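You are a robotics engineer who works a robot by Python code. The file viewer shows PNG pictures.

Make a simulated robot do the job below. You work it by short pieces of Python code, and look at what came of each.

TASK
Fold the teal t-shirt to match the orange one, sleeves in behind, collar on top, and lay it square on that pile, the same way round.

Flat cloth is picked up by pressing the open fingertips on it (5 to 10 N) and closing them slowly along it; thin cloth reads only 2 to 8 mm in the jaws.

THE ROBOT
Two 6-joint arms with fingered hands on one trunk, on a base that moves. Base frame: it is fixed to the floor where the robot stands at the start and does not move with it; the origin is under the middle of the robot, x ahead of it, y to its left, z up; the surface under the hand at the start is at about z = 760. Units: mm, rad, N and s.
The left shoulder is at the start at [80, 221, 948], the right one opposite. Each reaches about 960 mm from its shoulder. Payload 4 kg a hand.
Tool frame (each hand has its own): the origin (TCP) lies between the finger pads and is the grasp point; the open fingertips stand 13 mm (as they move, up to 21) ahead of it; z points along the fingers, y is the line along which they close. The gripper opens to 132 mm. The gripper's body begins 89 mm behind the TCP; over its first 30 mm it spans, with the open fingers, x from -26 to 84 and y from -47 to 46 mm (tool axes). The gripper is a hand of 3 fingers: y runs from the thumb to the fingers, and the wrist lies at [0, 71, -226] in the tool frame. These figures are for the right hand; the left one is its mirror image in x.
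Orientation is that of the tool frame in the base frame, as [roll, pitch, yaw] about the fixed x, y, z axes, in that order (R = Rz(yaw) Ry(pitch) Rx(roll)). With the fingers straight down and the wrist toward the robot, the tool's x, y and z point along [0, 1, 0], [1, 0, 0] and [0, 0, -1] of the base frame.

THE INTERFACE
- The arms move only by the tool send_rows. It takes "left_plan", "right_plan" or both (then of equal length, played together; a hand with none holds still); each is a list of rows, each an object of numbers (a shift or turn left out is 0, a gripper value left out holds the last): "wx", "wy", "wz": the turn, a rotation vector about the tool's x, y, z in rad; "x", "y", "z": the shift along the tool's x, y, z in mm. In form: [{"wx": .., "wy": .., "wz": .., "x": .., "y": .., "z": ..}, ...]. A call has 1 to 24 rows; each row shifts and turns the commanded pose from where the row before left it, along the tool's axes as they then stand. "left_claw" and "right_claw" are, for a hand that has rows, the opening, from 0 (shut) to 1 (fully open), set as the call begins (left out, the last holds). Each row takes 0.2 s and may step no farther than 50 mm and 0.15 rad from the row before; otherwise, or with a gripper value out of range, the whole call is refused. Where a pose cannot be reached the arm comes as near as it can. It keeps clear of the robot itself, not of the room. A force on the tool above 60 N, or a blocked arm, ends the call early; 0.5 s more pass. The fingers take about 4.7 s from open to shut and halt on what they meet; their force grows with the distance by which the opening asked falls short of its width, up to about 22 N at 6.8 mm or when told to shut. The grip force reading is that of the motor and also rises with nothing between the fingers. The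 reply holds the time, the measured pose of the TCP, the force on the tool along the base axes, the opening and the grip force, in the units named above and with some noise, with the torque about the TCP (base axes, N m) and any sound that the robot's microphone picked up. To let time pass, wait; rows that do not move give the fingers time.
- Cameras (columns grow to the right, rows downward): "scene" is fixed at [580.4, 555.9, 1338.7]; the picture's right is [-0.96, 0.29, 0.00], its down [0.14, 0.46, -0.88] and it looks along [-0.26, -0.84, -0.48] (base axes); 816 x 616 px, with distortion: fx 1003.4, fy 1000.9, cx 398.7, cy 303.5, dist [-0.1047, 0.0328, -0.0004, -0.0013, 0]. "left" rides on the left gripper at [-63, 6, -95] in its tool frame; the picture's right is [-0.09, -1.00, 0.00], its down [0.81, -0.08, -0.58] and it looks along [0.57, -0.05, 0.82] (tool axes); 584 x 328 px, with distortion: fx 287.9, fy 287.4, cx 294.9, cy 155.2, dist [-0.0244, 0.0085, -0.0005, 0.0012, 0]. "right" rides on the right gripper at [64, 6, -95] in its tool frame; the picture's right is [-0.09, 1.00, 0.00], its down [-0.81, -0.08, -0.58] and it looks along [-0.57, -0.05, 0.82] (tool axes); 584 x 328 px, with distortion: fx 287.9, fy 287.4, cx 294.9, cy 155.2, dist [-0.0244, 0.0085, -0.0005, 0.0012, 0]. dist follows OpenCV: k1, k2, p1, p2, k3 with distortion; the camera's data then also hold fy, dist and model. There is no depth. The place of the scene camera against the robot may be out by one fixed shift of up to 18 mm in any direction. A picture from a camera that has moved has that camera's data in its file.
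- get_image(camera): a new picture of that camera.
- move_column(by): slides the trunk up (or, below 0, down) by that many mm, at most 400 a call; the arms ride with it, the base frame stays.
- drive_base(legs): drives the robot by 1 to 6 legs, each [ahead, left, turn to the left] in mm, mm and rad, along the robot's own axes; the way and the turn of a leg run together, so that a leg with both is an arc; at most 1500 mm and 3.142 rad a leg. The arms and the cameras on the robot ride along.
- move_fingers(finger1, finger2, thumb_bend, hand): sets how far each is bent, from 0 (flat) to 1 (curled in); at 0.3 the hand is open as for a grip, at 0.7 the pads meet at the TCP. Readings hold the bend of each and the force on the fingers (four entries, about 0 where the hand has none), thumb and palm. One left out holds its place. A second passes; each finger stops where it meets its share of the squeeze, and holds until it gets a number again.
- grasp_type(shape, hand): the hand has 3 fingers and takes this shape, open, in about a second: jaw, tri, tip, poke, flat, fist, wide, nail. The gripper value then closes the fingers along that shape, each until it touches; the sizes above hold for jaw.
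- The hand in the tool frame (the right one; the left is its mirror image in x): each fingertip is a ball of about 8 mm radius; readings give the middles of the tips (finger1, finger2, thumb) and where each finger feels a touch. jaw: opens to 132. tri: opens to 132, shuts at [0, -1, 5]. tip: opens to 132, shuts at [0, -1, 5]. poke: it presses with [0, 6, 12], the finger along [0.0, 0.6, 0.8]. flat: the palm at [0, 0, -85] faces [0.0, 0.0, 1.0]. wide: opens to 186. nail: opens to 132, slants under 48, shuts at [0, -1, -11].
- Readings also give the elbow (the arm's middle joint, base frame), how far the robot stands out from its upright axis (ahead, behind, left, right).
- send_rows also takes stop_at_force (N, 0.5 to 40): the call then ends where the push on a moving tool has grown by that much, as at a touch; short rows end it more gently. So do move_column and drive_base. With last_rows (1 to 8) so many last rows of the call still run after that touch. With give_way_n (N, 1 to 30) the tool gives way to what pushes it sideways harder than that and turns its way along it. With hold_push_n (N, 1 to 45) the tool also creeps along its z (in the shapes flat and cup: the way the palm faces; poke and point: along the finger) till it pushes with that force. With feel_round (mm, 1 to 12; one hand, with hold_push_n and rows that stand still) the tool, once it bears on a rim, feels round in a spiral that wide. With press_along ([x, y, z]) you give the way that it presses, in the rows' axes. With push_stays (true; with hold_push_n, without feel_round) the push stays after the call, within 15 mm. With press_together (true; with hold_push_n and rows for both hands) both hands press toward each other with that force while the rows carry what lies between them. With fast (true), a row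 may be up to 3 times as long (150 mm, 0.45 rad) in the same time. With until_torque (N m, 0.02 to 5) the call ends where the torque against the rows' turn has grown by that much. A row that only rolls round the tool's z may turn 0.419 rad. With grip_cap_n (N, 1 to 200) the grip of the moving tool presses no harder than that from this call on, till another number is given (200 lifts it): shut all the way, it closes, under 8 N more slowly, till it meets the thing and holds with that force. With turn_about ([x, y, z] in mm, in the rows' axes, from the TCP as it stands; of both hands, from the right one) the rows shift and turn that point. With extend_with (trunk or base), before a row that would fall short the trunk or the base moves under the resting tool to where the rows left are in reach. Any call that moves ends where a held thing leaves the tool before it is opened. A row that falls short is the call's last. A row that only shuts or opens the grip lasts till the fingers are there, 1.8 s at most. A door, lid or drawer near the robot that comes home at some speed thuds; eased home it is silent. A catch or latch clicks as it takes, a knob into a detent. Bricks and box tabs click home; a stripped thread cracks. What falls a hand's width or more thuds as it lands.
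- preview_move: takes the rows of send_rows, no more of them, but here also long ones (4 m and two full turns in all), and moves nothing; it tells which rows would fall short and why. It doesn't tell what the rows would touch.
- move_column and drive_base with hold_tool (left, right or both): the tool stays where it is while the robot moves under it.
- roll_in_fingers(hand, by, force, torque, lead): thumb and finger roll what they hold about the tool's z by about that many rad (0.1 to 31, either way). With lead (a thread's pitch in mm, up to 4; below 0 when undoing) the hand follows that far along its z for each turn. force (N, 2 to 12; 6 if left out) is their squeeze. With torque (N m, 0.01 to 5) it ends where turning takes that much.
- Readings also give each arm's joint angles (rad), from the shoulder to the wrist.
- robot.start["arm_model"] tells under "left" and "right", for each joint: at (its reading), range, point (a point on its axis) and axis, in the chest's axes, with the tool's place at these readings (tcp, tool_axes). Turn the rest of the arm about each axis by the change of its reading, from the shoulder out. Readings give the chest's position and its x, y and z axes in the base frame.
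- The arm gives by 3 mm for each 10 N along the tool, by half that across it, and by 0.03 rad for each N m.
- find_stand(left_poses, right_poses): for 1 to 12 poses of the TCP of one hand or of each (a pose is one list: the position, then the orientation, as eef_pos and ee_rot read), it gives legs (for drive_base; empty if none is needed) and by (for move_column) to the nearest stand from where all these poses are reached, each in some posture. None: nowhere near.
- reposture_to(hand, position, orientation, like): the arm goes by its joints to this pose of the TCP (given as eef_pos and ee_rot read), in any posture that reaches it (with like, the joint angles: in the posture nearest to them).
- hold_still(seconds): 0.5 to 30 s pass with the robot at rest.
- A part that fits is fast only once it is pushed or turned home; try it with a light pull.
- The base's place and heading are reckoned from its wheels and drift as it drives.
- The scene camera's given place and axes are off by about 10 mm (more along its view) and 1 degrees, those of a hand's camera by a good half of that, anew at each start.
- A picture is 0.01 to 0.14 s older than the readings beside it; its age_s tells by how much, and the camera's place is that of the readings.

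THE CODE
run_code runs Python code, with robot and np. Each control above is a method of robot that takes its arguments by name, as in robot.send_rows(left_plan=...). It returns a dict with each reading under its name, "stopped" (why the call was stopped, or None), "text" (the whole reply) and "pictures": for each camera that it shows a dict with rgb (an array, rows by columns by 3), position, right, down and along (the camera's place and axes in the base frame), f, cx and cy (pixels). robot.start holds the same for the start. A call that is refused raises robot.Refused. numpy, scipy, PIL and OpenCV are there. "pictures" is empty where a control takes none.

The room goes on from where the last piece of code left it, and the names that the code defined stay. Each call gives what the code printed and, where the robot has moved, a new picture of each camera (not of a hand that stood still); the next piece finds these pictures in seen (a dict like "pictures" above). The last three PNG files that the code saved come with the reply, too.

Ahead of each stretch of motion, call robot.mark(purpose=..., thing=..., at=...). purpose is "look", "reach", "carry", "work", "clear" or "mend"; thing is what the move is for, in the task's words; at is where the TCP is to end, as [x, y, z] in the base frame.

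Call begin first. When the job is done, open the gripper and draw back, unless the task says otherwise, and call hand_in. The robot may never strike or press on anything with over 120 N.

Request:
begin()

```text
The code runs in /workdir/runs/start0.
t: 0.0
left_eef_pos: [314.1, 221.2, 685.8]
left_ee_rot: [0.888, 0.004, 1.571]
left_wrist_force: [0.0, 0.0, 0.0]
left_moment: [0.0, 0.0, 0.0]
left_opening: 131.8
left_grip_force: 0.0
left_shape: jaw
left_bend: [0.3, 0.3, 0.3]
left_finger forces: [0.0, 0.1, 0.0, 0.0, 0.0, 0.1]
left_fingertips: [[-12.4, 74.4, 5.6], [12.4, 72.8, 5.1], [0.0, -75.6, 4.4]]
left_joint angles: [0.0, -1.045, 0.0, 2.346, -0.002, 0.257, 0.005]
left_elbow: [-226.0, 221.0, 727.0]
right_eef_pos: [268.6, -209.2, 987.4]
right_ee_rot: [3.14, 0.0, 1.574]
right_wrist_force: [0.0, 0.0, 0.0]
right_moment: [0.0, 0.0, 0.0]
right_opening: 131.8
right_grip_force: 0.0
right_shape: jaw
right_bend: [0.3, 0.3, 0.3]
right_finger forces: [0.1, 0.1, 0.0, 0.0, 0.0, 0.1]
right_fingertips: [[12.6, 73.5, 4.7], [-11.7, 73.5, 4.9], [0.3, -75.0, 4.4]]
right_joint angles: [-0.047, 1.314, 0.0, 2.276, -0.03, 1.997, 0.021]
right_elbow: [452.0, -203.0, 889.0]
trunk travel left (down, up): [-200.0, 640.0]
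robot x, y, heading: [1.2, -3.5, -0.001]
stands out: [520.0, 290.0, 290.0, 300.0]
chest position: [1.0, 0.0, 947.4]
chest axes: [[1.0, 0.0, -0.001], [0.0, 1.0, 0.0], [0.001, 0.0, 1.0]]
at 0 s; pictures: scene, right, left
```

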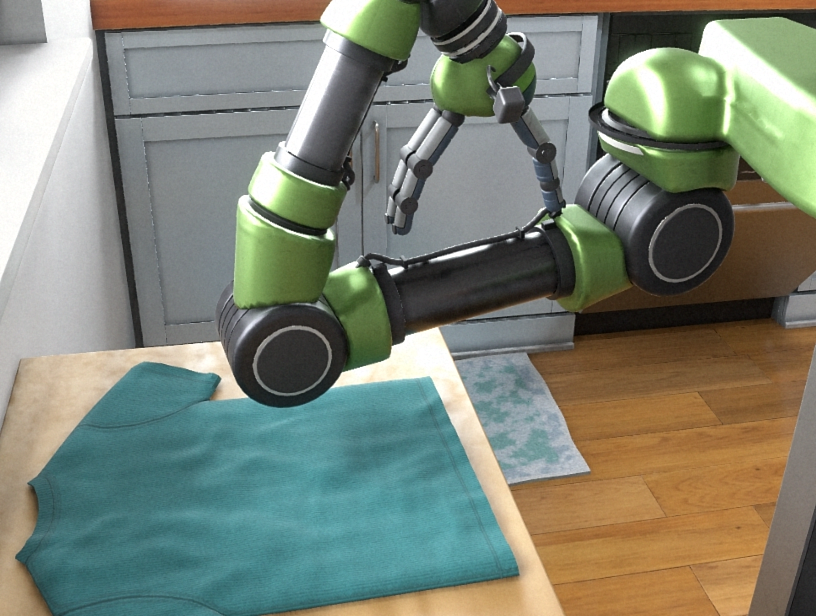

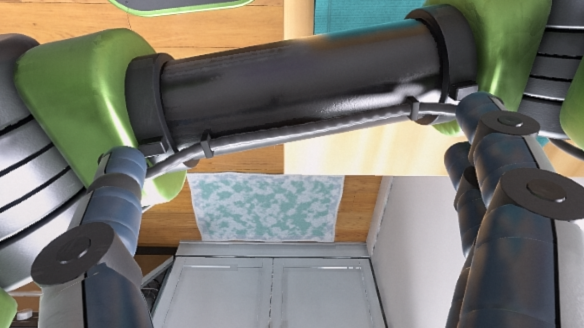

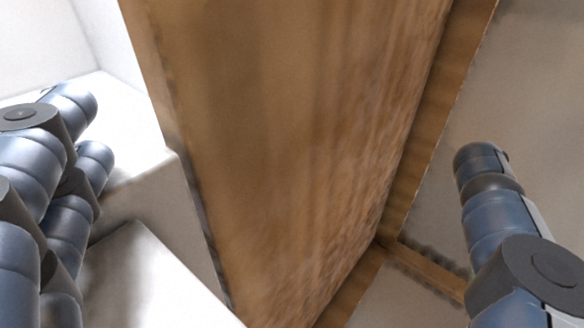

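```python
import json
s=robot.start
for k,v in s.items():
    if k=='pictures':
        for c,p in v.items():
            print(c,{kk:(vv if kk!='rgb' else vv.shape) for kk,vv in p.items()})
    else: print(k,':',v)
print([m for m in dir(robot) if not m.startswith('_')])
from PIL import Image
Image.fromarray(s['pictures']['scene']['rgb']).resize((1632,1232),Image.LANCZOS).save('scene0.png')
import os; print(os.getcwd(), os.listdir('.'))
```

```text
stopped : None
text : t: 0.0
left_eef_pos: [314.1, 221.2, 685.8]
left_ee_rot: [0.888, 0.004, 1.571]
left_wrist_force: [0.0, 0.0, 0.0]
left_moment: [0.0, 0.0, 0.0]
left_opening: 131.8
left_grip_force: 0.0
left_shape: jaw
left_bend: [0.3, 0.3, 0.3]
left_finger forces: [0.0, 0.1, 0.0, 0.0, 0.0, 0.1]
left_fingertips: [[-12.4, 74.4, 5.6], [12.4, 72.8, 5.1], [0.0, -75.6, 4.4]]
left_joint angles: [0.0, -1.045, 0.0, 2.346, -0.002, 0.257, 0.005]
left_elbow: [-226.0, 221.0, 727.0]
right_eef_pos: [268.6, -209.2, 987.4]
right_ee_rot: [3.14, 0.0, 1.574]
right_wrist_force: [0.0, 0.0, 0.0]
right_moment: [0.0, 0.0, 0.0]
right_opening: 131.8
right_grip_force: 0.0
right_shape: jaw
right_bend: [0.3, 0.3, 0.3]
right_finger forces: [0.1, 0.1, 0.0, 0.0, 0.0, 0.1]
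right_fingertips: [[12.6, 73.5, 4.7], [-11.7, 73.5, 4.9], [0.3, -75.0, 4.4]]
right_joint angles: [-0.047, 1.314, 0.0, 2.276, -0.03, 1.997, 0.021]
right_elbow: [452.0, -203.0, 889.0]
trunk travel left (down, up): [-200.0, 640.0]
robot x, y, heading: [1.2, -3.5, -0.001]
stands out: [520.0, 290.0, 290.0, 300.0]
chest position: [1.0, 0.0, 947.4]
chest axes: [[1.0, 0.0, -0.001], [0.0, 1.0, 0.0], [0.001, 0.0, 1.0]]
t : 0.0
left_eef_pos : [314.1, 221.2, 685.8]
left_ee_rot : [0.888, 0.004, 1.571]
left_wrist_force : [0.0, 0.0, 0.0]
left_moment : [0.0, 0.0, 0.0]
left_opening : 131.8
left_grip_force : 0.0
left_shape : jaw
left_bend : [0.3, 0.3, 0.3]
left_finger forces : [0.0, 0.1, 0.0, 0.0, 0.0, 0.1]
left_fingertips : [[-12.4, 74.4, 5.6], [12.4, 72.8, 5.1], [0.0, -75.6, 4.4]]
left_joint angles : [0.0, -1.045, 0.0, 2.346, -0.002, 0.257, 0.005]
left_elbow : [-226.0, 221.0, 727.0]
right_eef_pos : [268.6, -209.2, 987.4]
right_ee_rot : [3.14, 0.0, 1.574]
right_wrist_force : [0.0, 0.0, 0.0]
right_moment : [0.0, 0.0, 0.0]
right_opening : 131.8
right_grip_force : 0.0
right_shape : jaw
right_bend : [0.3, 0.3, 0.3]
right_finger forces : [0.1, 0.1, 0.0, 0.0, 0.0, 0.1]
right_fingertips : [[12.6, 73.5, 4.7], [-11.7, 73.5, 4.9], [0.3, -75.0, 4.4]]
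right_joint angles : [-0.047, 1.314, 0.0, 2.276, -0.03, 1.997, 0.021]
right_elbow : [452.0, -203.0, 889.0]
trunk travel left (down, up) : [-200.0, 640.0]
robot x, y, heading : [1.2, -3.5, -0.001]
stands out : [520.0, 290.0, 290.0, 300.0]
chest position : [1.0, 0.0, 947.4]
chest axes : [[1.0, 0.0, -0.001], [0.0, 1.0, 0.0], [0.001, 0.0, 1.0]]
scene {'position': array([ 580.4,  555.9, 1338.7]), 'right': array([-0.9564,  0.2921,  0.    ]), 'down': array([ 0.1403,  0.4594, -0.8771]), 'along': array([-0.2562, -0.8388, -0.4803]), 'f': 1003.4, 'cx': 398.7, 'cy': 303.5, 'fy': 1000.9, 'dist': array([-0.1047,  0.0328, -0.0004, -0.0013,  0.    ]), 'model': 'radial', 'age_s': 0.119, 'rgb': (616, 816, 3)}
right {'position': array([ 273.4, -146. , 1082.3]), 'right': array([ 9.962e-01, -8.800e-02,  3.000e-04]), 'down': array([-0.0722, -0.8149,  0.575 ]), 'along': array([-0.0504, -0.5729, -0.8181]), 'f': 287.9, 'cx': 294.9, 'cy': 155.2, 'fy': 287.4, 'dist': array([-0.0244,  0.0085, -0.0005,  0.0012,  0.    ]), 'model': 'radial', 'age_s': 0.101, 'rgb': (328, 584, 3)}
left {'position': array([235.7, 157.3, 630.1]), 'right': array([ 0.6269, -0.0951, -0.7733]), 'down': array([-0.3996,  0.8128, -0.4238]), 'along': array([0.6688, 0.5747, 0.4716]), 'f': 287.9, 'cx': 294.9, 'cy': 155.2, 'fy': 287.4, 'dist': array([-0.0244,  0.0085, -0.0005,  0.0012,  0.    ]), 'model': 'radial', 'age_s': 0.093, 'rgb': (328, 584, 3)}
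arm_model : {'left': {'at': [0.00035, -1.04615, 0.0, 2.3459, -0.00122, 0.25587, 0.00541], 'range': [[-1.8675, 1.8675], [-1.15192, 2.16421], [0.0, 0.0], [0.03491, 2.56563], [-2.86234, 2.86234], [-2.00713, 2.00713], [-3.00197, 3.00197]], 'point': [[78.9, 220.8, 103.8], [79.0, 220.8, 0.2], [-18.3, 220.8, -56.2], [-226.3, 220.7, -220.8], [-131.0, 220.7, -286.5], [93.2, 220.8, -348.6], [163.2, 220.8, -349.6]], 'axis': [[-0.001, 0.0, 1.0], [0.0003, -1.0, 0.0], [0.0, 0.0, 0.0], [0.0003, -1.0, 0.0], [-0.9637, -0.0003, 0.2669], [-0.0001, -1.0, -0.0012], [-0.9999, 0.0, 0.0142]], 'slides': [False, False, False, False, False, False, False], 'tcp': [312.7, 221.2, -260.9], 'tool_axes': [[0.0, 1.0, -0.0042], [-0.6319, 0.0032, 0.7751], [0.7751, 0.0026, 0.6318]]}, 'right': {'at': [-0.0466, 1.31423, 0.0, 2.27643, -0.0295, 1.99701, 0.02094], 'range': [[-1.8675, 1.8675], [-1.15192, 2.16421], [0.0, 0.0], [0.03491, 2.56563], [-2.86234, 2.86234], [-2.00713, 2.00713], [-3.00197, 3.00197]], 'point': [[78.9, -220.9, 103.8], [79.0, -220.9, 0.2], [187.7, -215.8, -28.2], [451.0, -203.5, -57.9], [437.6, -204.1, 57.2], [336.5, -208.9, 266.6], [291.7, -209.1, 212.8]], 'axis': [[0.001, 0.0, -1.0], [0.0466, -0.9989, 0.0], [0.0, 0.0, 0.0], [0.0466, -0.9989, 0.0], [-0.4345, -0.0203, 0.9005], [0.0201, -0.9997, -0.0128], [-0.6403, -0.0031, -0.7682]], 'slides': [False, False, False, False, False, False, False], 'tcp': [266.6, -209.3, 40.7], 'tool_axes': [[-0.004, 1.0, -0.0007], [1.0, 0.004, 0.0033], [0.0033, -0.0006, -1.0]]}}
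['Refused', 'start']
/workdir/runs/start0 ['now.json', '.link', '.new', '.mark', '.shown', 'scene0.png', 'printed.txt', 'pics']
at 0 s; pictures: scene0.png
```

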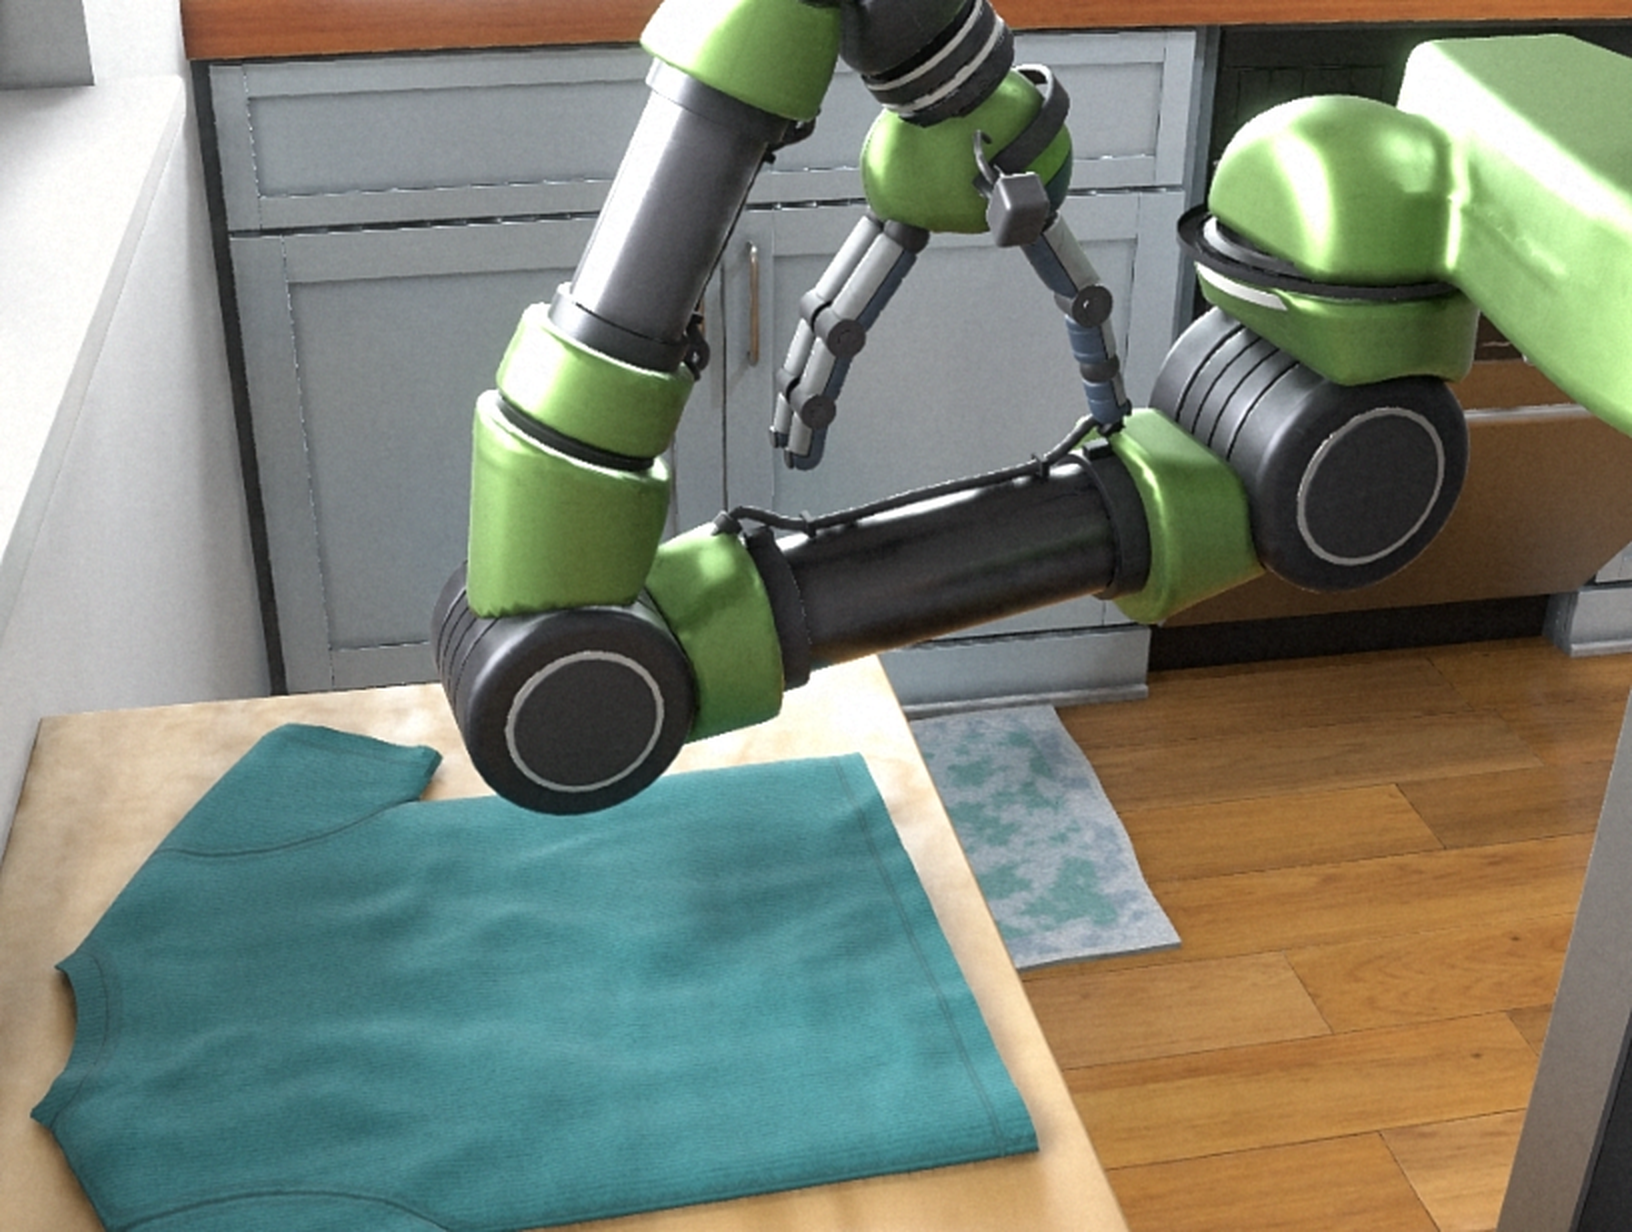

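```python
import cv2
from PIL import Image, ImageDraw
from scipy.spatial.transform import Rotation as Rot
def K(p): return np.array([[p['f'],0,p['cx']],[0,p['fy'],p['cy']],[0,0,1.]])
def Rc(p): return np.array([p['right'],p['down'],p['along']]).T
def ray(p,uv):
    n=cv2.undistortPoints(np.array(uv,float).reshape(-1,1,2),K(p),np.array(p['dist'])).reshape(-1,2)
    d=np.c_[n,np.ones(len(n))]@Rc(p).T
    return d
def px2w(p,uv,z=760):
    d=ray(p,uv); o=np.array(p['position'])
    t=(z-o[2])/d[:,2]
    return o+d*t[:,None]
def w2px(p,P):
    P=np.array(P,float).reshape(-1,3)
    c=(P-np.array(p['position']))@Rc(p)
    uv,_=cv2.projectPoints(c.reshape(-1,1,3),np.zeros(3),np.zeros(3),K(p),np.array(p['dist']))
    uv=uv.reshape(-1,2); 
    bad=(c[:,2]<=1)|(np.hypot(c[:,0],c[:,1])>1.6*c[:,2])
    uv[bad]=-1e4
    return uv
def ortho(p,xr=(200,1000),yr=(-600,800),z=760,s=1.0,grid=True,name=None):
    # image up = +x, left = +y
    xs=np.arange(xr[1],xr[0],-1/s); ys=np.arange(yr[1],yr[0],-1/s)
    X,Y=np.meshgrid(xs,ys,indexing='ij')
    uv=w2px(p,np.c_[X.ravel(),Y.ravel(),np.full(X.size,z)]).astype(np.float32)
    im=cv2.remap(p['rgb'],uv[:,0].reshape(X.shape),uv[:,1].reshape(X.shape),cv2.INTER_CUBIC)
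    I=Image.fromarray(im)
    if grid:
        d=ImageDraw.Draw(I,'RGBA')
        st=100 if s<1.5 else 50
        for x in range(int(np.ceil(xr[0]/st))*st,int(xr[1])+1,st):
            r=(xr[1]-x)*s; d.line([(0,r),(I.width,r)],fill=(255,255,0,90)); d.text((2,r+1),str(x),fill=(255,0,0,255))
        for y in range(int(np.ceil(yr[0]/st))*st,int(yr[1])+1,st):
            c=(yr[1]-y)*s; d.line([(c,0),(c,I.height)],fill=(255,255,0,90)); d.text((c+2,2),str(y),fill=(255,0,0,255))
    if name: I.save(name)
    return I
np.set_printoptions(precision=1,suppress=True,linewidth=160)
P0=s['pictures']
ortho(P0['scene'],xr=(150,1000),yr=(-600,400),s=1.3,name='o_scene.png')
ortho(P0['right'],xr=(0,900),yr=(-700,200),s=1,name='o_right.png')
pts={'hemR':(431,377),'hemL':(519,575),'colR':(28,483),'colL':(16,557),'slRtop':(143,362),'slRbot':(220,377),'pitR':(211,400),'shR':(80,424),'tabfarR':(20,359),'tabnearR':(438,328),'tabnear':(564,615),'pitL':(225,615),'shL':(55,615)}
for k,v in pts.items(): print(k,px2w(P0['scene'],[v])[0])
print(px2w(P0['right'],[(284,174),(284,20),(315,20),(440,175)]))
```

```text
hemR [ 286.5 -289.3  760. ]
hemL [312.4  11.7 760. ]
colR [ 696.5 -225.6  760. ]
colL [ 705.  -126.3  760. ]
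slRtop [ 577.4 -408.7  760. ]
slRbot [ 500.8 -354.3  760. ]
pitR [ 515.9 -313.5  760. ]
shR [ 647.4 -308.1  760. ]
tabfarR [ 708.9 -454.4  760. ]
tabnearR [ 245.7 -385.3  760. ]
tabnear [296.2  62.8 760. ]
pitL [546.5 -13.8 760. ]
shL [674.  -49.9 760. ]
[[ 235.1 -403.2  760. ]
 [ 257.3 -200.6  760. ]
 [ 289.2 -203.4  760. ]
 [ 459.3 -425.2  760. ]]
at 0 s; pictures: o_scene.png, o_right.png
```

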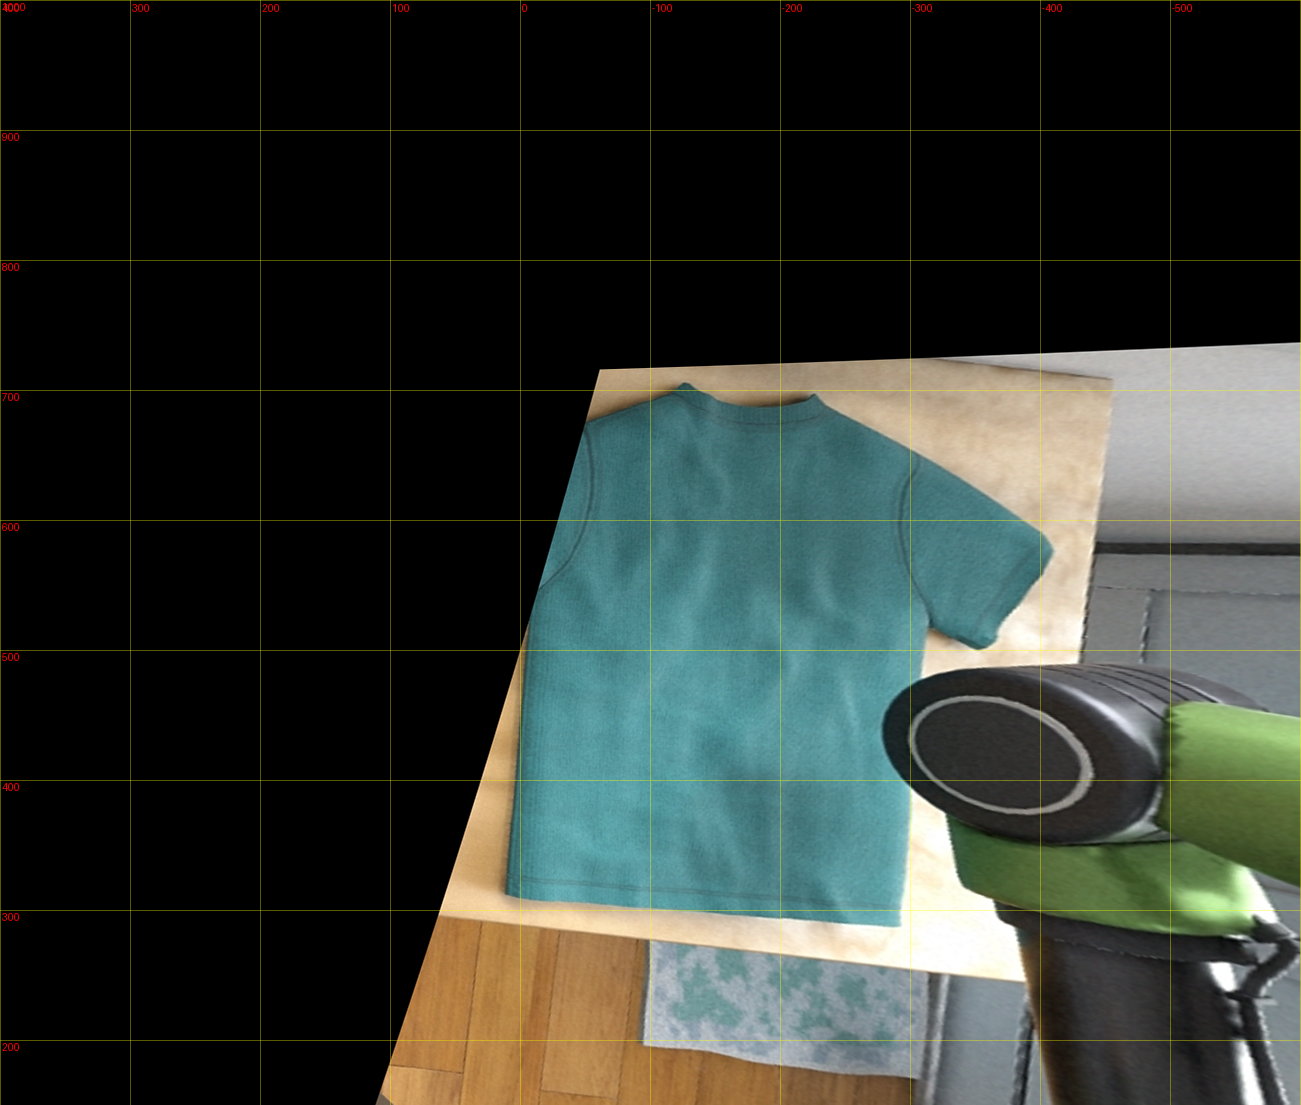

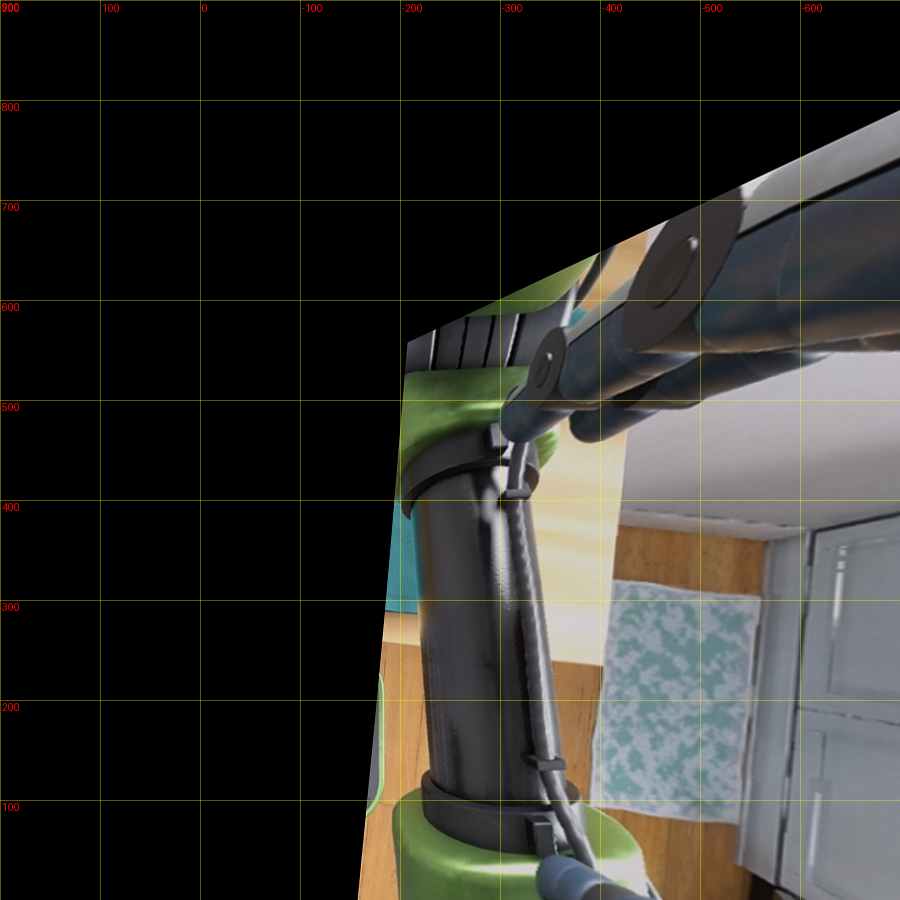

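```python
from scipy.optimize import least_squares
AM=s['arm_model']
def fk(hand,q,chest=np.array([1.0,0,947.4]),CA=np.eye(3),full=False):
    m=AM[hand]; R=np.eye(3); t=np.zeros(3); pts=[]
    for i in range(7):
        p=np.array(m['point'][i]); a=np.array(m['axis'][i])
        pts.append(R@p+t)
        if i==2: continue
        Ri=Rot.from_rotvec(a/np.linalg.norm(a)*(q[i]-m['at'][i])).as_matrix()
        t=R@(p-Ri@p)+t; R=R@Ri
    T=np.array(m['tool_axes']).T; u,_,vt=np.linalg.svd(T); T=u@vt
    pos=chest+CA@(R@np.array(m['tcp'])+t); Rt=CA@R@T
    if full: return pos,Rt,np.array([chest+CA@p for p in pts])
    return pos,Rt
IDX=[0,1,3,4,5,6]
def ik(hand,pos,Rt,q0,chest=np.array([1.0,0,947.4]),CA=np.eye(3),margin=0.0):
    rg=np.array(AM[hand]['range'])[IDX]; lo=rg[:,0]+margin; hi=rg[:,1]-margin
    def f(x):
        q=np.zeros(7); q[IDX]=x
        p,R=fk(hand,q,chest,CA)
        return np.r_[p-pos,200*Rot.from_matrix(R@Rt.T).as_rotvec()]
    r=least_squares(f,np.clip(np.array(q0)[IDX],lo+1e-4,hi-1e-4),bounds=(lo,hi),max_nfev=60)
    q=np.zeros(7); q[IDX]=r.x
    return q,np.linalg.norm(r.fun)
def Rdown(yaw_deg,tilt_deg=0,tiltdir_deg=0):
    # tool y (thumb->fingers) points along yaw in the base plane; z down; optional tilt of the fingers toward direction tiltdir
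    a=np.radians(yaw_deg); y=np.array([np.cos(a),np.sin(a),0]); z=np.array([0,0,-1.]); x=np.cross(y,z)
    R=np.array([x,y,z]).T
    b=np.radians(tiltdir_deg); ax=np.cross(z,[np.cos(b),np.sin(b),0])
    return Rot.from_rotvec(ax*np.radians(tilt_deg)).as_matrix()@R
def rpy(R): return list(map(float,Rot.from_matrix(R).as_euler('xyz')))
def Rof(e): return Rot.from_euler('xyz',e).as_matrix()
def allik(hand,pos,Rt,chest,CA=np.eye(3)):
    out=[]
    for j5 in (-2.3,-0.8,0.8,2.3):
        for j6 in (-1.2,1.2):
            for j7 in (-2,0,2):
                q,e=ik(hand,np.array(pos,float),Rt,[0,0.3,0,1.2,j5,j6,j7],chest,CA)
                if e<1 and not any(np.abs(q-o).max()<0.05 for o in out): out.append(q)
    return out
np.set_printoptions(precision=2,suppress=True,linewidth=160)
for h in ('left','right'):
    print(fk(h,s[h+'_joint angles'],full=True))
import time; t0=time.time()
for yaw in (0,45,90,135,180,225,270,315):
    print(yaw,allik('left',[450,221,1000],Rdown(yaw),np.array([1,0,1347.])))
print(time.time()-t0)
```

```text
(array([313.9 , 220.97, 687.07]), array([[ 0.  , -0.63,  0.77],
       [ 1.  ,  0.  ,  0.  ],
       [-0.  ,  0.77,  0.63]]), array([[  79.9 ,  220.8 , 1051.2 ],
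       [  80.  ,  220.8 ,  947.6 ],
       [ -17.24,  220.83,  891.09],
       [-225.05,  220.81,  726.25],
       [-129.66,  220.77,  660.67],
       [  94.61,  220.8 ,  598.85],
       [ 164.62,  220.76,  598.02]]))
(array([ 267.64, -209.15,  988.14]), array([[-0.,  1.,  0.],
       [ 1.,  0., -0.],
       [-0.,  0., -1.]]), array([[  79.9 , -220.9 , 1051.2 ],
       [  80.  , -220.9 ,  947.6 ],
       [ 188.69, -215.76,  919.17],
       [ 451.98, -203.35,  889.41],
       [ 438.66, -203.95, 1004.52],
       [ 337.7 , -208.79, 1213.99],
       [ 292.86, -208.98, 1160.22]]))
0 []
45 []
90 []
135 [array([ 0.16,  0.12,  0.  ,  2.36, -2.55,  1.95, -0.57]), array([ 0.16,  0.12,  0.  ,  2.36,  0.59, -1.95,  2.58])]
180 []
225 [array([-0.15,  0.12,  0.  ,  2.36, -0.59, -1.95, -2.58]), array([-0.15,  0.12,  0.  ,  2.36,  2.55,  1.95,  0.57])]
270 []
315 []
3.2226884365081787
at 0 s; pictures: none, as the robot has not moved
```

```python
def wrap(a): return (a+np.pi)%(2*np.pi)-np.pi
class Arm:
    def __init__(S,hand):
        S.h=hand; q0=np.zeros(7)
        p,R,pts=fk(hand,q0,np.zeros(3),np.eye(3),full=True)
        S.sh=pts[1]; S.w_tool=R.T@(pts[5]-p); S.R0=R
        S.u=(pts[3]-pts[1])[[0,2]]; S.v=(pts[5]-pts[3])[[0,2]]
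        m=AM[hand]; ax=[]; Rr=np.eye(3)
        for i in range(7):
            a=np.array(m['axis'][i]); ax.append(Rr@a)
            if i!=2: Rr=Rr@Rot.from_rotvec(a/np.linalg.norm(a)*(0-m['at'][i])).as_matrix()
        S.ax=np.array(ax); S.rg=np.array(m['range'])
        S.s1=np.sign(S.ax[0][2])
        a5=S.ax[4]/np.linalg.norm(S.ax[4]); a6=S.ax[5]-a5*(a5@S.ax[5]); a6/=np.linalg.norm(a6)
        S.B=np.array([a5,a6,np.cross(a5,a6)]).T; S.s7=np.sign(S.ax[6]@a5)
    def ik(S,pos,R,chest,CA=np.eye(3),lim=True):
        pos=CA.T@(np.array(pos,float)-chest); R=CA.T@R
        w=pos+R@S.w_tool-S.sh; out=[]
        for back in (0,1):
            yaw=np.arctan2(w[1],w[0]); r=np.hypot(w[0],w[1])
            if back: yaw=wrap(yaw+np.pi); r=-r
            L1=np.linalg.norm(S.u); L2=np.linalg.norm(S.v); D=np.hypot(r,w[2])
            c=(D*D-L1*L1-L2*L2)/(2*L1*L2)
            if abs(c)>1: continue
            g=np.arccos(c); a1=np.arctan2(S.u[1],S.u[0]); a2=np.arctan2(S.v[1],S.v[0])
            q4=g-(a2-a1); q2=wrap(np.arctan2(w[2],r)-np.arctan2(L2*np.sin(g),L1+L2*np.cos(g))-a1)
            R3=Rot.from_rotvec([0,0,yaw]).as_matrix()@Rot.from_rotvec([0,-(q2+q4),0]).as_matrix()
            M=S.B.T@R3.T@R@S.R0.T@S.B
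            b=np.arccos(np.clip(M[0,0],-1,1)); a=np.arctan2(M[1,0],-M[2,0]); cc=np.arctan2(M[0,1],M[0,2])
            for (A,Bb,C) in ((a,b,cc),(wrap(a+np.pi),-b,wrap(cc+np.pi))):
                q=np.array([yaw*S.s1,q2,0,q4,A,Bb,C*S.s7])
                if (not lim) or S.margin(q)>0: out.append(q)
        return out
    def margin(S,q): return min((q-S.rg[:,0])[IDX].min(),(S.rg[:,1]-q)[IDX].min())
ARM={h:Arm(h) for h in ('left','right')}
for h in ARM:
    print(ARM[h].w_tool,ARM[h].u,ARM[h].v,ARM[h].ax.round(2).tolist())
    print(ARM[h].ik(s[h+'_eef_pos'],Rof(s[h+'_ee_rot']),np.array(s['chest position'])))
yaws=list(range(0,360,15))
for up in (200,300,400,500,600):
    print('up',up)
    for x in (300,400,500,600,700):
        row=''
        for yw in yaws:
            so=ARM['left'].ik([x,221,770],Rdown(yw),np.array([1,0,947+up]))
            row+=(' '+('A' if any(q[5]<0 for q in so) else '.')+('B' if any(q[5]>0 for q in so) else '.')+' ')
        print(x,row)
print('   ',''.join('%4d'%y for y in yaws))
```

```text
[  -0.04   70.71 -225.55] [  38.35 -374.94] [ -37.59 -342.05] [[-0.0, 0.0, 1.0], [-0.0, -1.0, -0.0], [0.0, 0.0, 0.0], [-0.0, -1.0, -0.0], [-0.0, -0.0, 1.0], [-0.0, -1.0, 0.0], [-0.0, -0.0, 1.0]]
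[array([-0.  , -1.04,  0.  ,  2.34,  0.01,  0.25, -0.  ])]
[  -0.03   70.65 -225.67] [  38.3  -374.96] [ -37.61 -342.09] [[0.0, 0.0, -1.0], [0.0, -1.0, -0.0], [0.0, 0.0, 0.0], [0.0, -1.0, -0.0], [0.0, 0.0, -1.0], [-0.0, -1.0, -0.0], [0.0, -0.0, -1.0]]
[array([-0.05,  1.31,  0.  ,  2.28, -0.03,  2.  ,  0.02])]
up 200
300  ..  ..  ..  ..  ..  ..  ..  ..  ..  ..  ..  ..  ..  ..  ..  ..  ..  ..  ..  ..  ..  ..  ..  .. 
400  ..  ..  ..  ..  ..  ..  ..  ..  ..  AB  AB  A.  ..  A.  AB  AB  ..  ..  ..  ..  ..  ..  ..  .. 
500  ..  ..  ..  ..  ..  ..  ..  ..  AB  AB  AB  A.  ..  A.  AB  AB  AB  ..  ..  ..  ..  ..  ..  .. 
600  ..  ..  ..  ..  ..  ..  ..  AB  AB  AB  AB  A.  ..  A.  AB  AB  AB  AB  ..  ..  ..  ..  ..  .. 
700  ..  ..  ..  ..  ..  ..  AB  AB  AB  AB  AB  A.  ..  A.  AB  AB  AB  AB  AB  ..  ..  ..  ..  .. 
up 300
300  ..  ..  ..  ..  ..  ..  ..  AB  AB  AB  AB  A.  ..  A.  AB  AB  AB  AB  ..  ..  ..  ..  ..  .. 
400  ..  ..  ..  ..  ..  ..  ..  AB  AB  AB  AB  A.  ..  A.  AB  AB  AB  AB  ..  ..  ..  ..  ..  .. 
500  ..  ..  ..  ..  ..  ..  ..  AB  AB  AB  AB  A.  ..  A.  AB  AB  AB  AB  ..  ..  ..  ..  ..  .. 
600  ..  ..  ..  ..  ..  ..  AB  AB  AB  AB  AB  A.  ..  A.  AB  AB  AB  AB  AB  ..  ..  ..  ..  .. 
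700  ..  ..  ..  AB  AB  AB  AB  AB  AB  AB  AB  A.  ..  A.  AB  AB  AB  AB  AB  AB  AB  AB  ..  .. 
up 400
300  ..  ..  ..  ..  ..  ..  AB  AB  AB  AB  AB  AB  ..  AB  AB  AB  AB  AB  AB  ..  ..  ..  ..  .. 
400  ..  ..  ..  ..  ..  AB  AB  AB  AB  AB  AB  A.  ..  A.  AB  AB  AB  AB  AB  AB  ..  ..  ..  .. 
500  ..  ..  ..  ..  ..  AB  AB  AB  AB  AB  AB  A.  ..  A.  AB  AB  AB  AB  AB  AB  ..  ..  ..  .. 
600  ..  ..  ..  ..  AB  AB  AB  AB  AB  AB  AB  A.  ..  A.  AB  AB  AB  AB  AB  AB  AB  ..  ..  .. 
700  ..  ..  ..  ..  ..  ..  AB  AB  AB  AB  AB  A.  ..  A.  AB  AB  AB  AB  AB  ..  ..  ..  ..  .. 
up 500
300  ..  ..  ..  ..  AB  AB  AB  AB  AB  AB  AB  AB  ..  AB  AB  AB  AB  AB  AB  AB  AB  ..  ..  .. 
400  ..  ..  ..  AB  AB  AB  AB  AB  AB  AB  AB  AB  ..  AB  AB  AB  AB  AB  AB  AB  AB  AB  ..  .. 
500  ..  ..  AB  AB  AB  AB  AB  AB  AB  AB  AB  A.  ..  A.  AB  AB  AB  AB  AB  AB  AB  AB  AB  .. 
600  ..  ..  ..  ..  AB  AB  AB  AB  AB  AB  AB  AB  ..  AB  AB  AB  AB  AB  AB  AB  AB  ..  ..  .. 
700  ..  ..  ..  ..  ..  ..  ..  ..  ..  ..  AB  AB  ..  AB  AB  ..  ..  ..  ..  ..  ..  ..  ..  .. 
up 600
300  A.  A.  A.  AB  AB  AB  AB  AB  AB  AB  AB  AB  ..  AB  AB  AB  AB  AB  AB  AB  AB  AB  A.  A. 
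400  A.  A.  A.  AB  AB  AB  AB  AB  AB  AB  AB  AB  ..  AB  AB  AB  AB  AB  AB  AB  AB  AB  A.  A. 
500  ..  ..  ..  ..  AB  AB  AB  AB  AB  AB  AB  AB  ..  AB  AB  AB  AB  AB  AB  AB  AB  ..  ..  .. 
600  ..  ..  ..  ..  ..  ..  ..  ..  ..  ..  AB  AB  ..  AB  AB  ..  ..  ..  ..  ..  ..  ..  ..  .. 
700  ..  ..  ..  ..  ..  ..  ..  ..  ..  ..  ..  ..  ..  ..  ..  ..  ..  ..  ..  ..  ..  ..  ..  .. 
       0  15  30  45  60  75  90 105 120 135 150 165 180 195 210 225 240 255 270 285 300 315 330 345
at 0 s; pictures: none, as the robot has not moved
```

```python
from scipy.spatial.transform import Slerp
print(px2w(P0['left'],[(118,2),(140,75),(165,145),(190,230),(215,300)],760))
print(px2w(P0['left'],[(148,2),(165,75),(182,150),(207,230),(232,310)],730))
Image.fromarray(P0['left']['rgb']).resize((1168,656),Image.LANCZOS).save('l0.png')
ST=dict(s)
def upd(r):
    ST.update({k:v for k,v in r.items() if k!='pictures'}); return r
def pose(h): return np.array(ST[h+'_eef_pos'],float),Rof(ST[h+'_ee_rot'])
def chest(): return np.array(ST['chest position'],float),np.array(ST['chest axes'],float).T
def torows(start,poses):
    p,R=start; rows=[]
    for (p2,R2) in poses:
        d=R.T@(np.array(p2,float)-p); w=Rot.from_matrix(R.T@R2).as_rotvec()
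        rows.append(dict(x=float(d[0]),y=float(d[1]),z=float(d[2]),wx=float(w[0]),wy=float(w[1]),wz=float(w[2])))
        p,R=np.array(p2,float),R2
    return rows
def seg(a,b,n=None,step=40,astep=0.13,ease=False):
    pa,Ra=a; pb,Rb=b; pa=np.array(pa,float); pb=np.array(pb,float)
    w=Rot.from_matrix(Ra.T@Rb).as_rotvec()
    if n is None: n=int(max(1,np.ceil(np.linalg.norm(pb-pa)/step),np.ceil(np.linalg.norm(w)/astep)))
    ts=np.arange(1,n+1)/n
    if ease: ts=0.5*ts+0.5*(0.5-0.5*np.cos(np.pi*ts))
    return [(pa+(pb-pa)*t,Ra@Rot.from_rotvec(w*t).as_matrix()) for t in ts]
def brief(r):
    upd(r)
    print('t',r['t'],'stopped',r['stopped'])
    for h in ('left','right'):
        if h+'_eef_pos' in r:
            print(h,'pos',r[h+'_eef_pos'],'rot',r[h+'_ee_rot'],'F',r[h+'_wrist_force'],'open',r[h+'_opening'],'grip',r[h+'_grip_force'],'q',r[h+'_joint angles'])
    extra=[l for l in r['text'].split('\n') if not (l.startswith(('left_','right_','t:','trunk travel','robot x','stands out','chest')))]
    if extra: print(extra)
    return r
p,R=pose('left')
rows_out=torows((p,R),seg((p,R),(p+[-105,0,-125],R),n=5,ease=True))
print(robot.preview_move(left_plan=rows_out)['text'])
ch=np.array([1,0,1347.])
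Rl=Rdown(90,35,0)
for pos in ([500,230,1060],[520,230,1090],[480,230,1040]):
    print(pos,ARM['left'].ik(pos,Rl,ch))
```

```text
[[289.9  178.72 760.  ]
 [292.31 208.39 760.  ]
 [297.47 248.62 760.  ]
 [303.1  323.14 760.  ]
 [315.34 435.94 760.  ]]
[[286.58 174.17 730.  ]
 [288.28 198.61 730.  ]
 [290.36 233.43 730.  ]
 [297.81 293.68 730.  ]
 [311.66 408.82 730.  ]]
every row is in reach
left fingertips at the last pose, as now bent (base frame): [[165.0, 209.0, 622.0], [165.0, 233.0, 622.0], [259.0, 221.0, 506.0]]
[500, 230, 1060] [array([ 0.27,  0.12,  0.  ,  2.44, -2.22,  1.97, -1.42]), array([ 0.27,  0.12,  0.  ,  2.44,  0.92, -1.97,  1.72])]
[520, 230, 1090] []
[480, 230, 1040] [array([ 0.29,  0.02,  0.  ,  2.48, -2.22,  1.94, -1.48]), array([ 0.29,  0.02,  0.  ,  2.48,  0.92, -1.94,  1.66])]
at 0 s; pictures: scene, l0.png
```

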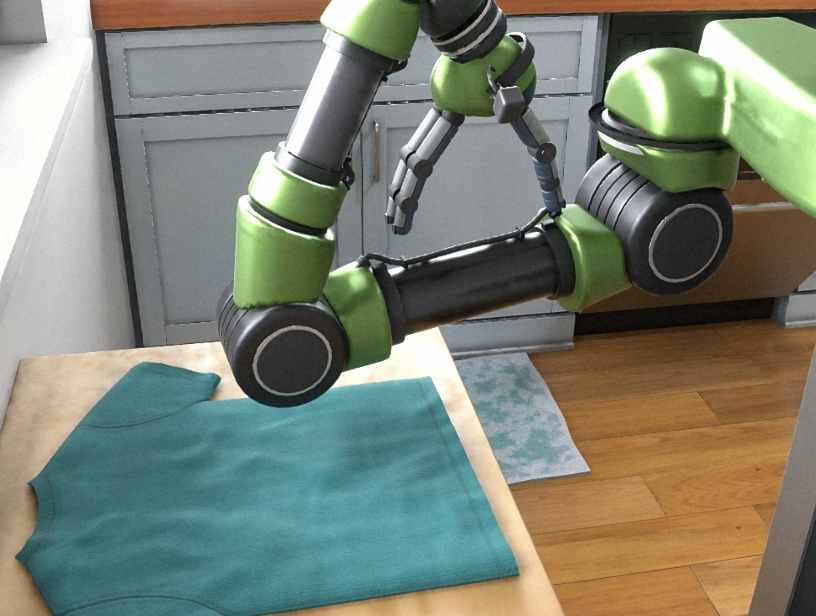

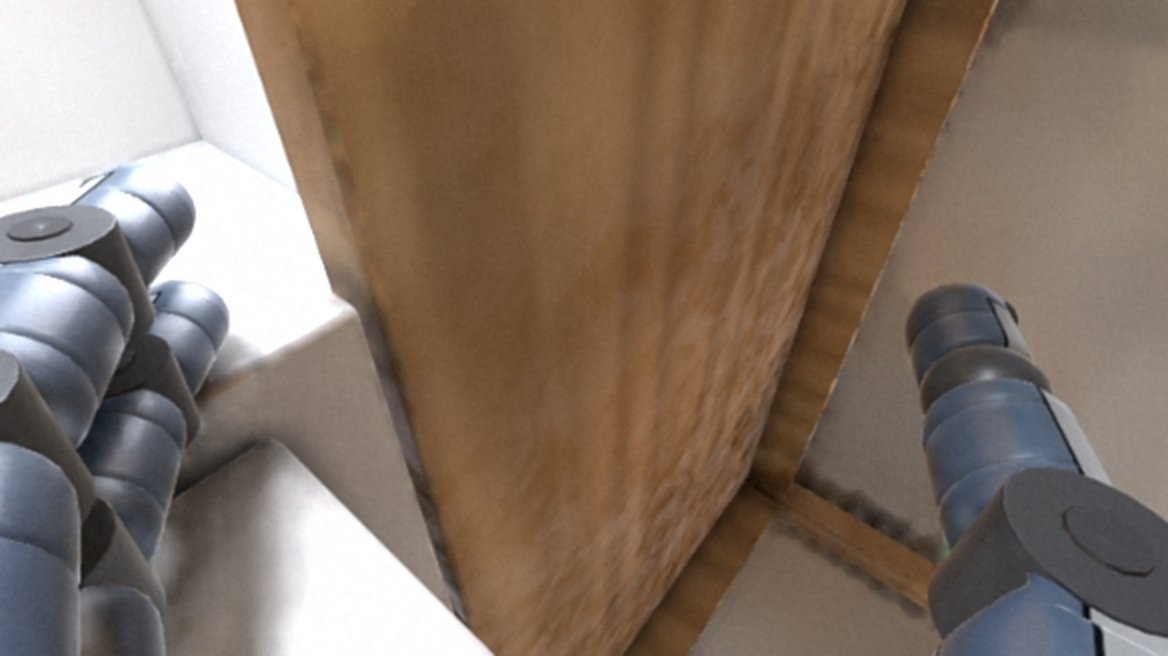

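```python
p,R=pose('left')
tgt=p+[-125,0,-160]
print(ARM['left'].ik(tgt,R,*chest()))
rows_out=torows((p,R),seg((p,R),(tgt,R),n=6,ease=True))
pv=robot.preview_move(left_plan=rows_out)['text']; print(pv)
if 'every row is in reach' in pv:
    robot.mark(purpose='reach',thing='teal t-shirt (left hand out from under the table)',at=[float(v) for v in tgt])
    r=brief(robot.send_rows(left_plan=rows_out))
    if r['stopped'] is None and r['left_eef_pos'][0]<200:
        robot.mark(purpose='reach',thing='teal t-shirt (trunk up to working height)',at=[float(tgt[0]),float(tgt[1]),float(tgt[2]+400)])
        r=brief(robot.move_column(by=400))
        print(r['chest position'],r['chest axes'])
```

```text
[array([ 0.  , -1.04,  0.  ,  1.74, -0.  ,  0.85,  0.  ])]
every row is in reach
left fingertips at the last pose, as now bent (base frame): [[146.0, 209.0, 587.0], [146.0, 233.0, 587.0], [239.0, 221.0, 471.0]]
t 1.9 stopped None
left pos [189.1, 221.4, 526.1] rot [0.89, 0.004, 1.569] F [0.5, -0.1, 0.2] open 131.8 grip 0.0 q [-0.003, -1.038, 0.0, 1.742, 0.003, 0.85, 0.002]
right pos [268.4, -209.5, 987.6] rot [3.142, 0.0, 1.574] F [0.2, -0.6, 0.5] open 131.8 grip 0.0 q [-0.045, 1.314, 0.0, 2.276, -0.028, 1.997, 0.021]
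["left joints allow a turn about the tool's z of: [0.175, -2.443]"]
t 7.4 stopped None
left pos [188.9, 221.4, 925.2] rot [0.89, 0.004, 1.571] F [-0.1, 0.4, -0.2] open 131.8 grip 0.0 q [0.0, -1.038, 0.0, 1.742, 0.0, 0.85, 0.005]
right pos [269.0, -208.8, 1387.2] rot [3.142, 0.0, 1.574] F [0.1, -0.2, 0.5] open 131.8 grip 0.1 q [-0.047, 1.316, 0.0, 2.274, -0.03, 1.997, 0.021]
[1.1, 0.1, 1346.4] [[1.0, 0.0, -0.0008], [0.0, 1.0, 0.0], [0.0008, 0.0, 1.0]]
at 7 s; pictures: scene, right, left
```

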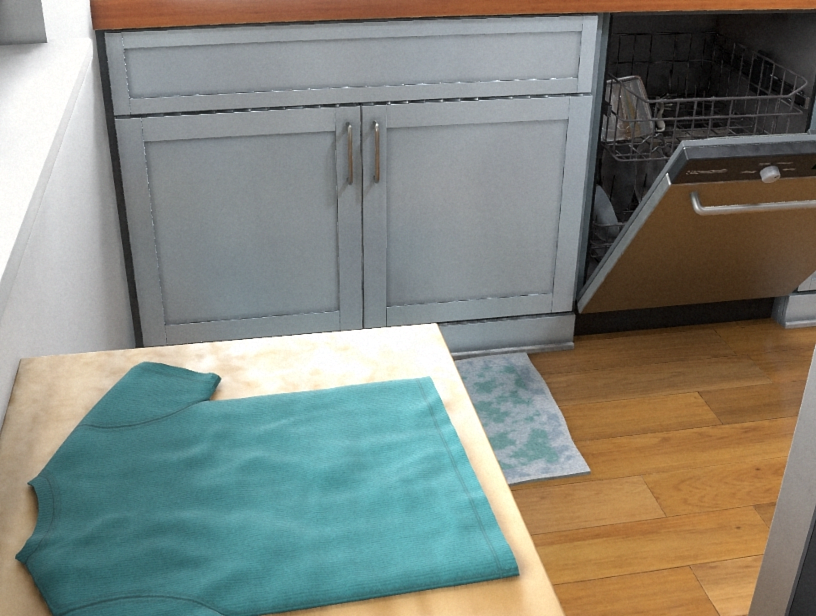

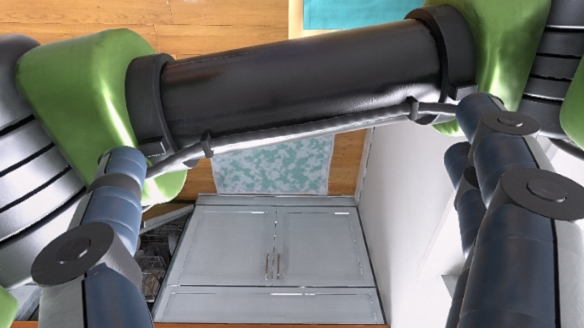

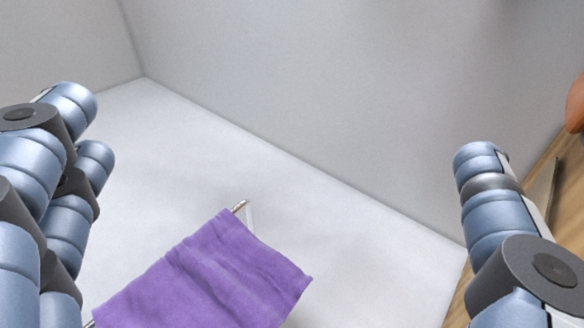

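```python
P1=dict(seen)
print(px2w(P1['left'],[(568,125),(575,90),(583,72),(583,130)],790))
print(px2w(P1['left'],[(556,157),(548,215),(528,185),(562,127),(470,260)],760))
Image.fromarray(P1['left']['rgb'][40:300,440:584]).resize((576,1040),Image.LANCZOS).save('l1.png')
ch,CA=chest()
q0=np.array(ST['left_joint angles'])
for tilt in (35,40):
  for pos in ([480,280,1040],[470,300,1060]):
    Rl=Rdown(90,tilt,0)
    for q1 in ARM['left'].ik(pos,Rl,ch,CA):
        print(tilt,pos,q1)
Rl=Rdown(90,40,0)
for q1 in ARM['left'].ik([480,280,1040],Rl,ch,CA):
    print(q1)
    for t in np.linspace(0,1,9):
        p,R,pts=fk('left',q0+(q1-q0)*t,ch,CA,True)
        print('  ',p.round(),(p+R@[0,75,5]).round(),(p+R@[0,-75,5]).round(),R[:,2])
```

```text
[[571.21 297.01 790.  ]
 [676.22 278.55 790.  ]
 [709.13 258.79 790.  ]
 [497.38 275.   790.  ]]
[[673.32 381.23 760.  ]
 [518.51 394.1  760.  ]
 [715.47 466.97 760.  ]
 [776.54 365.73 760.  ]
 [731.85 717.32 760.  ]]
40 [480, 280, 1040] [ 0.47  0.01  0.    2.45 -2.12  1.94 -1.65]
40 [480, 280, 1040] [ 0.47  0.01  0.    2.45  1.02 -1.94  1.49]
[ 0.47  0.01  0.    2.45 -2.12  1.94 -1.65]
   [189. 221. 925.] [145. 222. 987.] [240. 221. 870.] [0.78 0.   0.63]
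   [231. 152. 995.] [ 168.  137. 1034.] [298. 162. 964.] [ 0.49 -0.35  0.79]
   [ 250.   91. 1034.] [ 178.   70. 1039.] [ 323.  106. 1036.] [ 0.19 -0.68  0.71]
   [ 266.   50. 1038.] [ 200.   33. 1008.] [ 333.   58. 1073.] [-0.02 -0.91  0.41]
   [ 296.   37. 1019.] [247.  35. 962.] [ 344.   28. 1076.] [-0.07 -1.   -0.01]
   [342.  58. 996.] [316.  80. 929.] [ 369.   26. 1059.] [ 0.05 -0.91 -0.4 ]
   [397. 111. 985.] [391. 159. 928.] [ 407.   56. 1036.] [ 0.26 -0.68 -0.68]
   [448. 189. 999.] [451. 256. 966.] [ 449.  119. 1025.] [ 0.48 -0.36 -0.8 ]
   [ 480.  280. 1040.] [ 483.  355. 1036.] [ 483.  205. 1036.] [ 0.64 -0.   -0.77]
[ 0.47  0.01  0.    2.45  1.02 -1.94  1.49]
   [189. 221. 925.] [145. 222. 987.] [240. 221. 870.] [0.78 0.   0.63]
   [282. 273. 903.] [245. 287. 967.] [327. 263. 843.] [0.82 0.29 0.49]
   [358. 316. 886.] [324. 346. 946.] [401. 291. 830.] [0.81 0.51 0.29]
   [422. 340. 880.] [389. 387. 929.] [463. 299. 832.] [0.79 0.61 0.04]
   [475. 343. 890.] [445. 403. 922.] [513. 288. 855.] [ 0.79  0.58 -0.2 ]
   [512. 328. 917.] [488. 397. 933.] [545. 263. 896.] [ 0.8   0.45 -0.4 ]
   [528. 305. 958.] [512. 378. 961.] [552. 234. 949.] [ 0.79  0.26 -0.55]
   [ 516.  285. 1002.] [510. 360. 998.] [ 530.  211. 1000.] [ 0.74  0.09 -0.67]
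   [ 480.  280. 1040.] [ 483.  355. 1036.] [ 483.  205. 1036.] [ 0.64 -0.   -0.77]
at 7 s; pictures: l1.png
```

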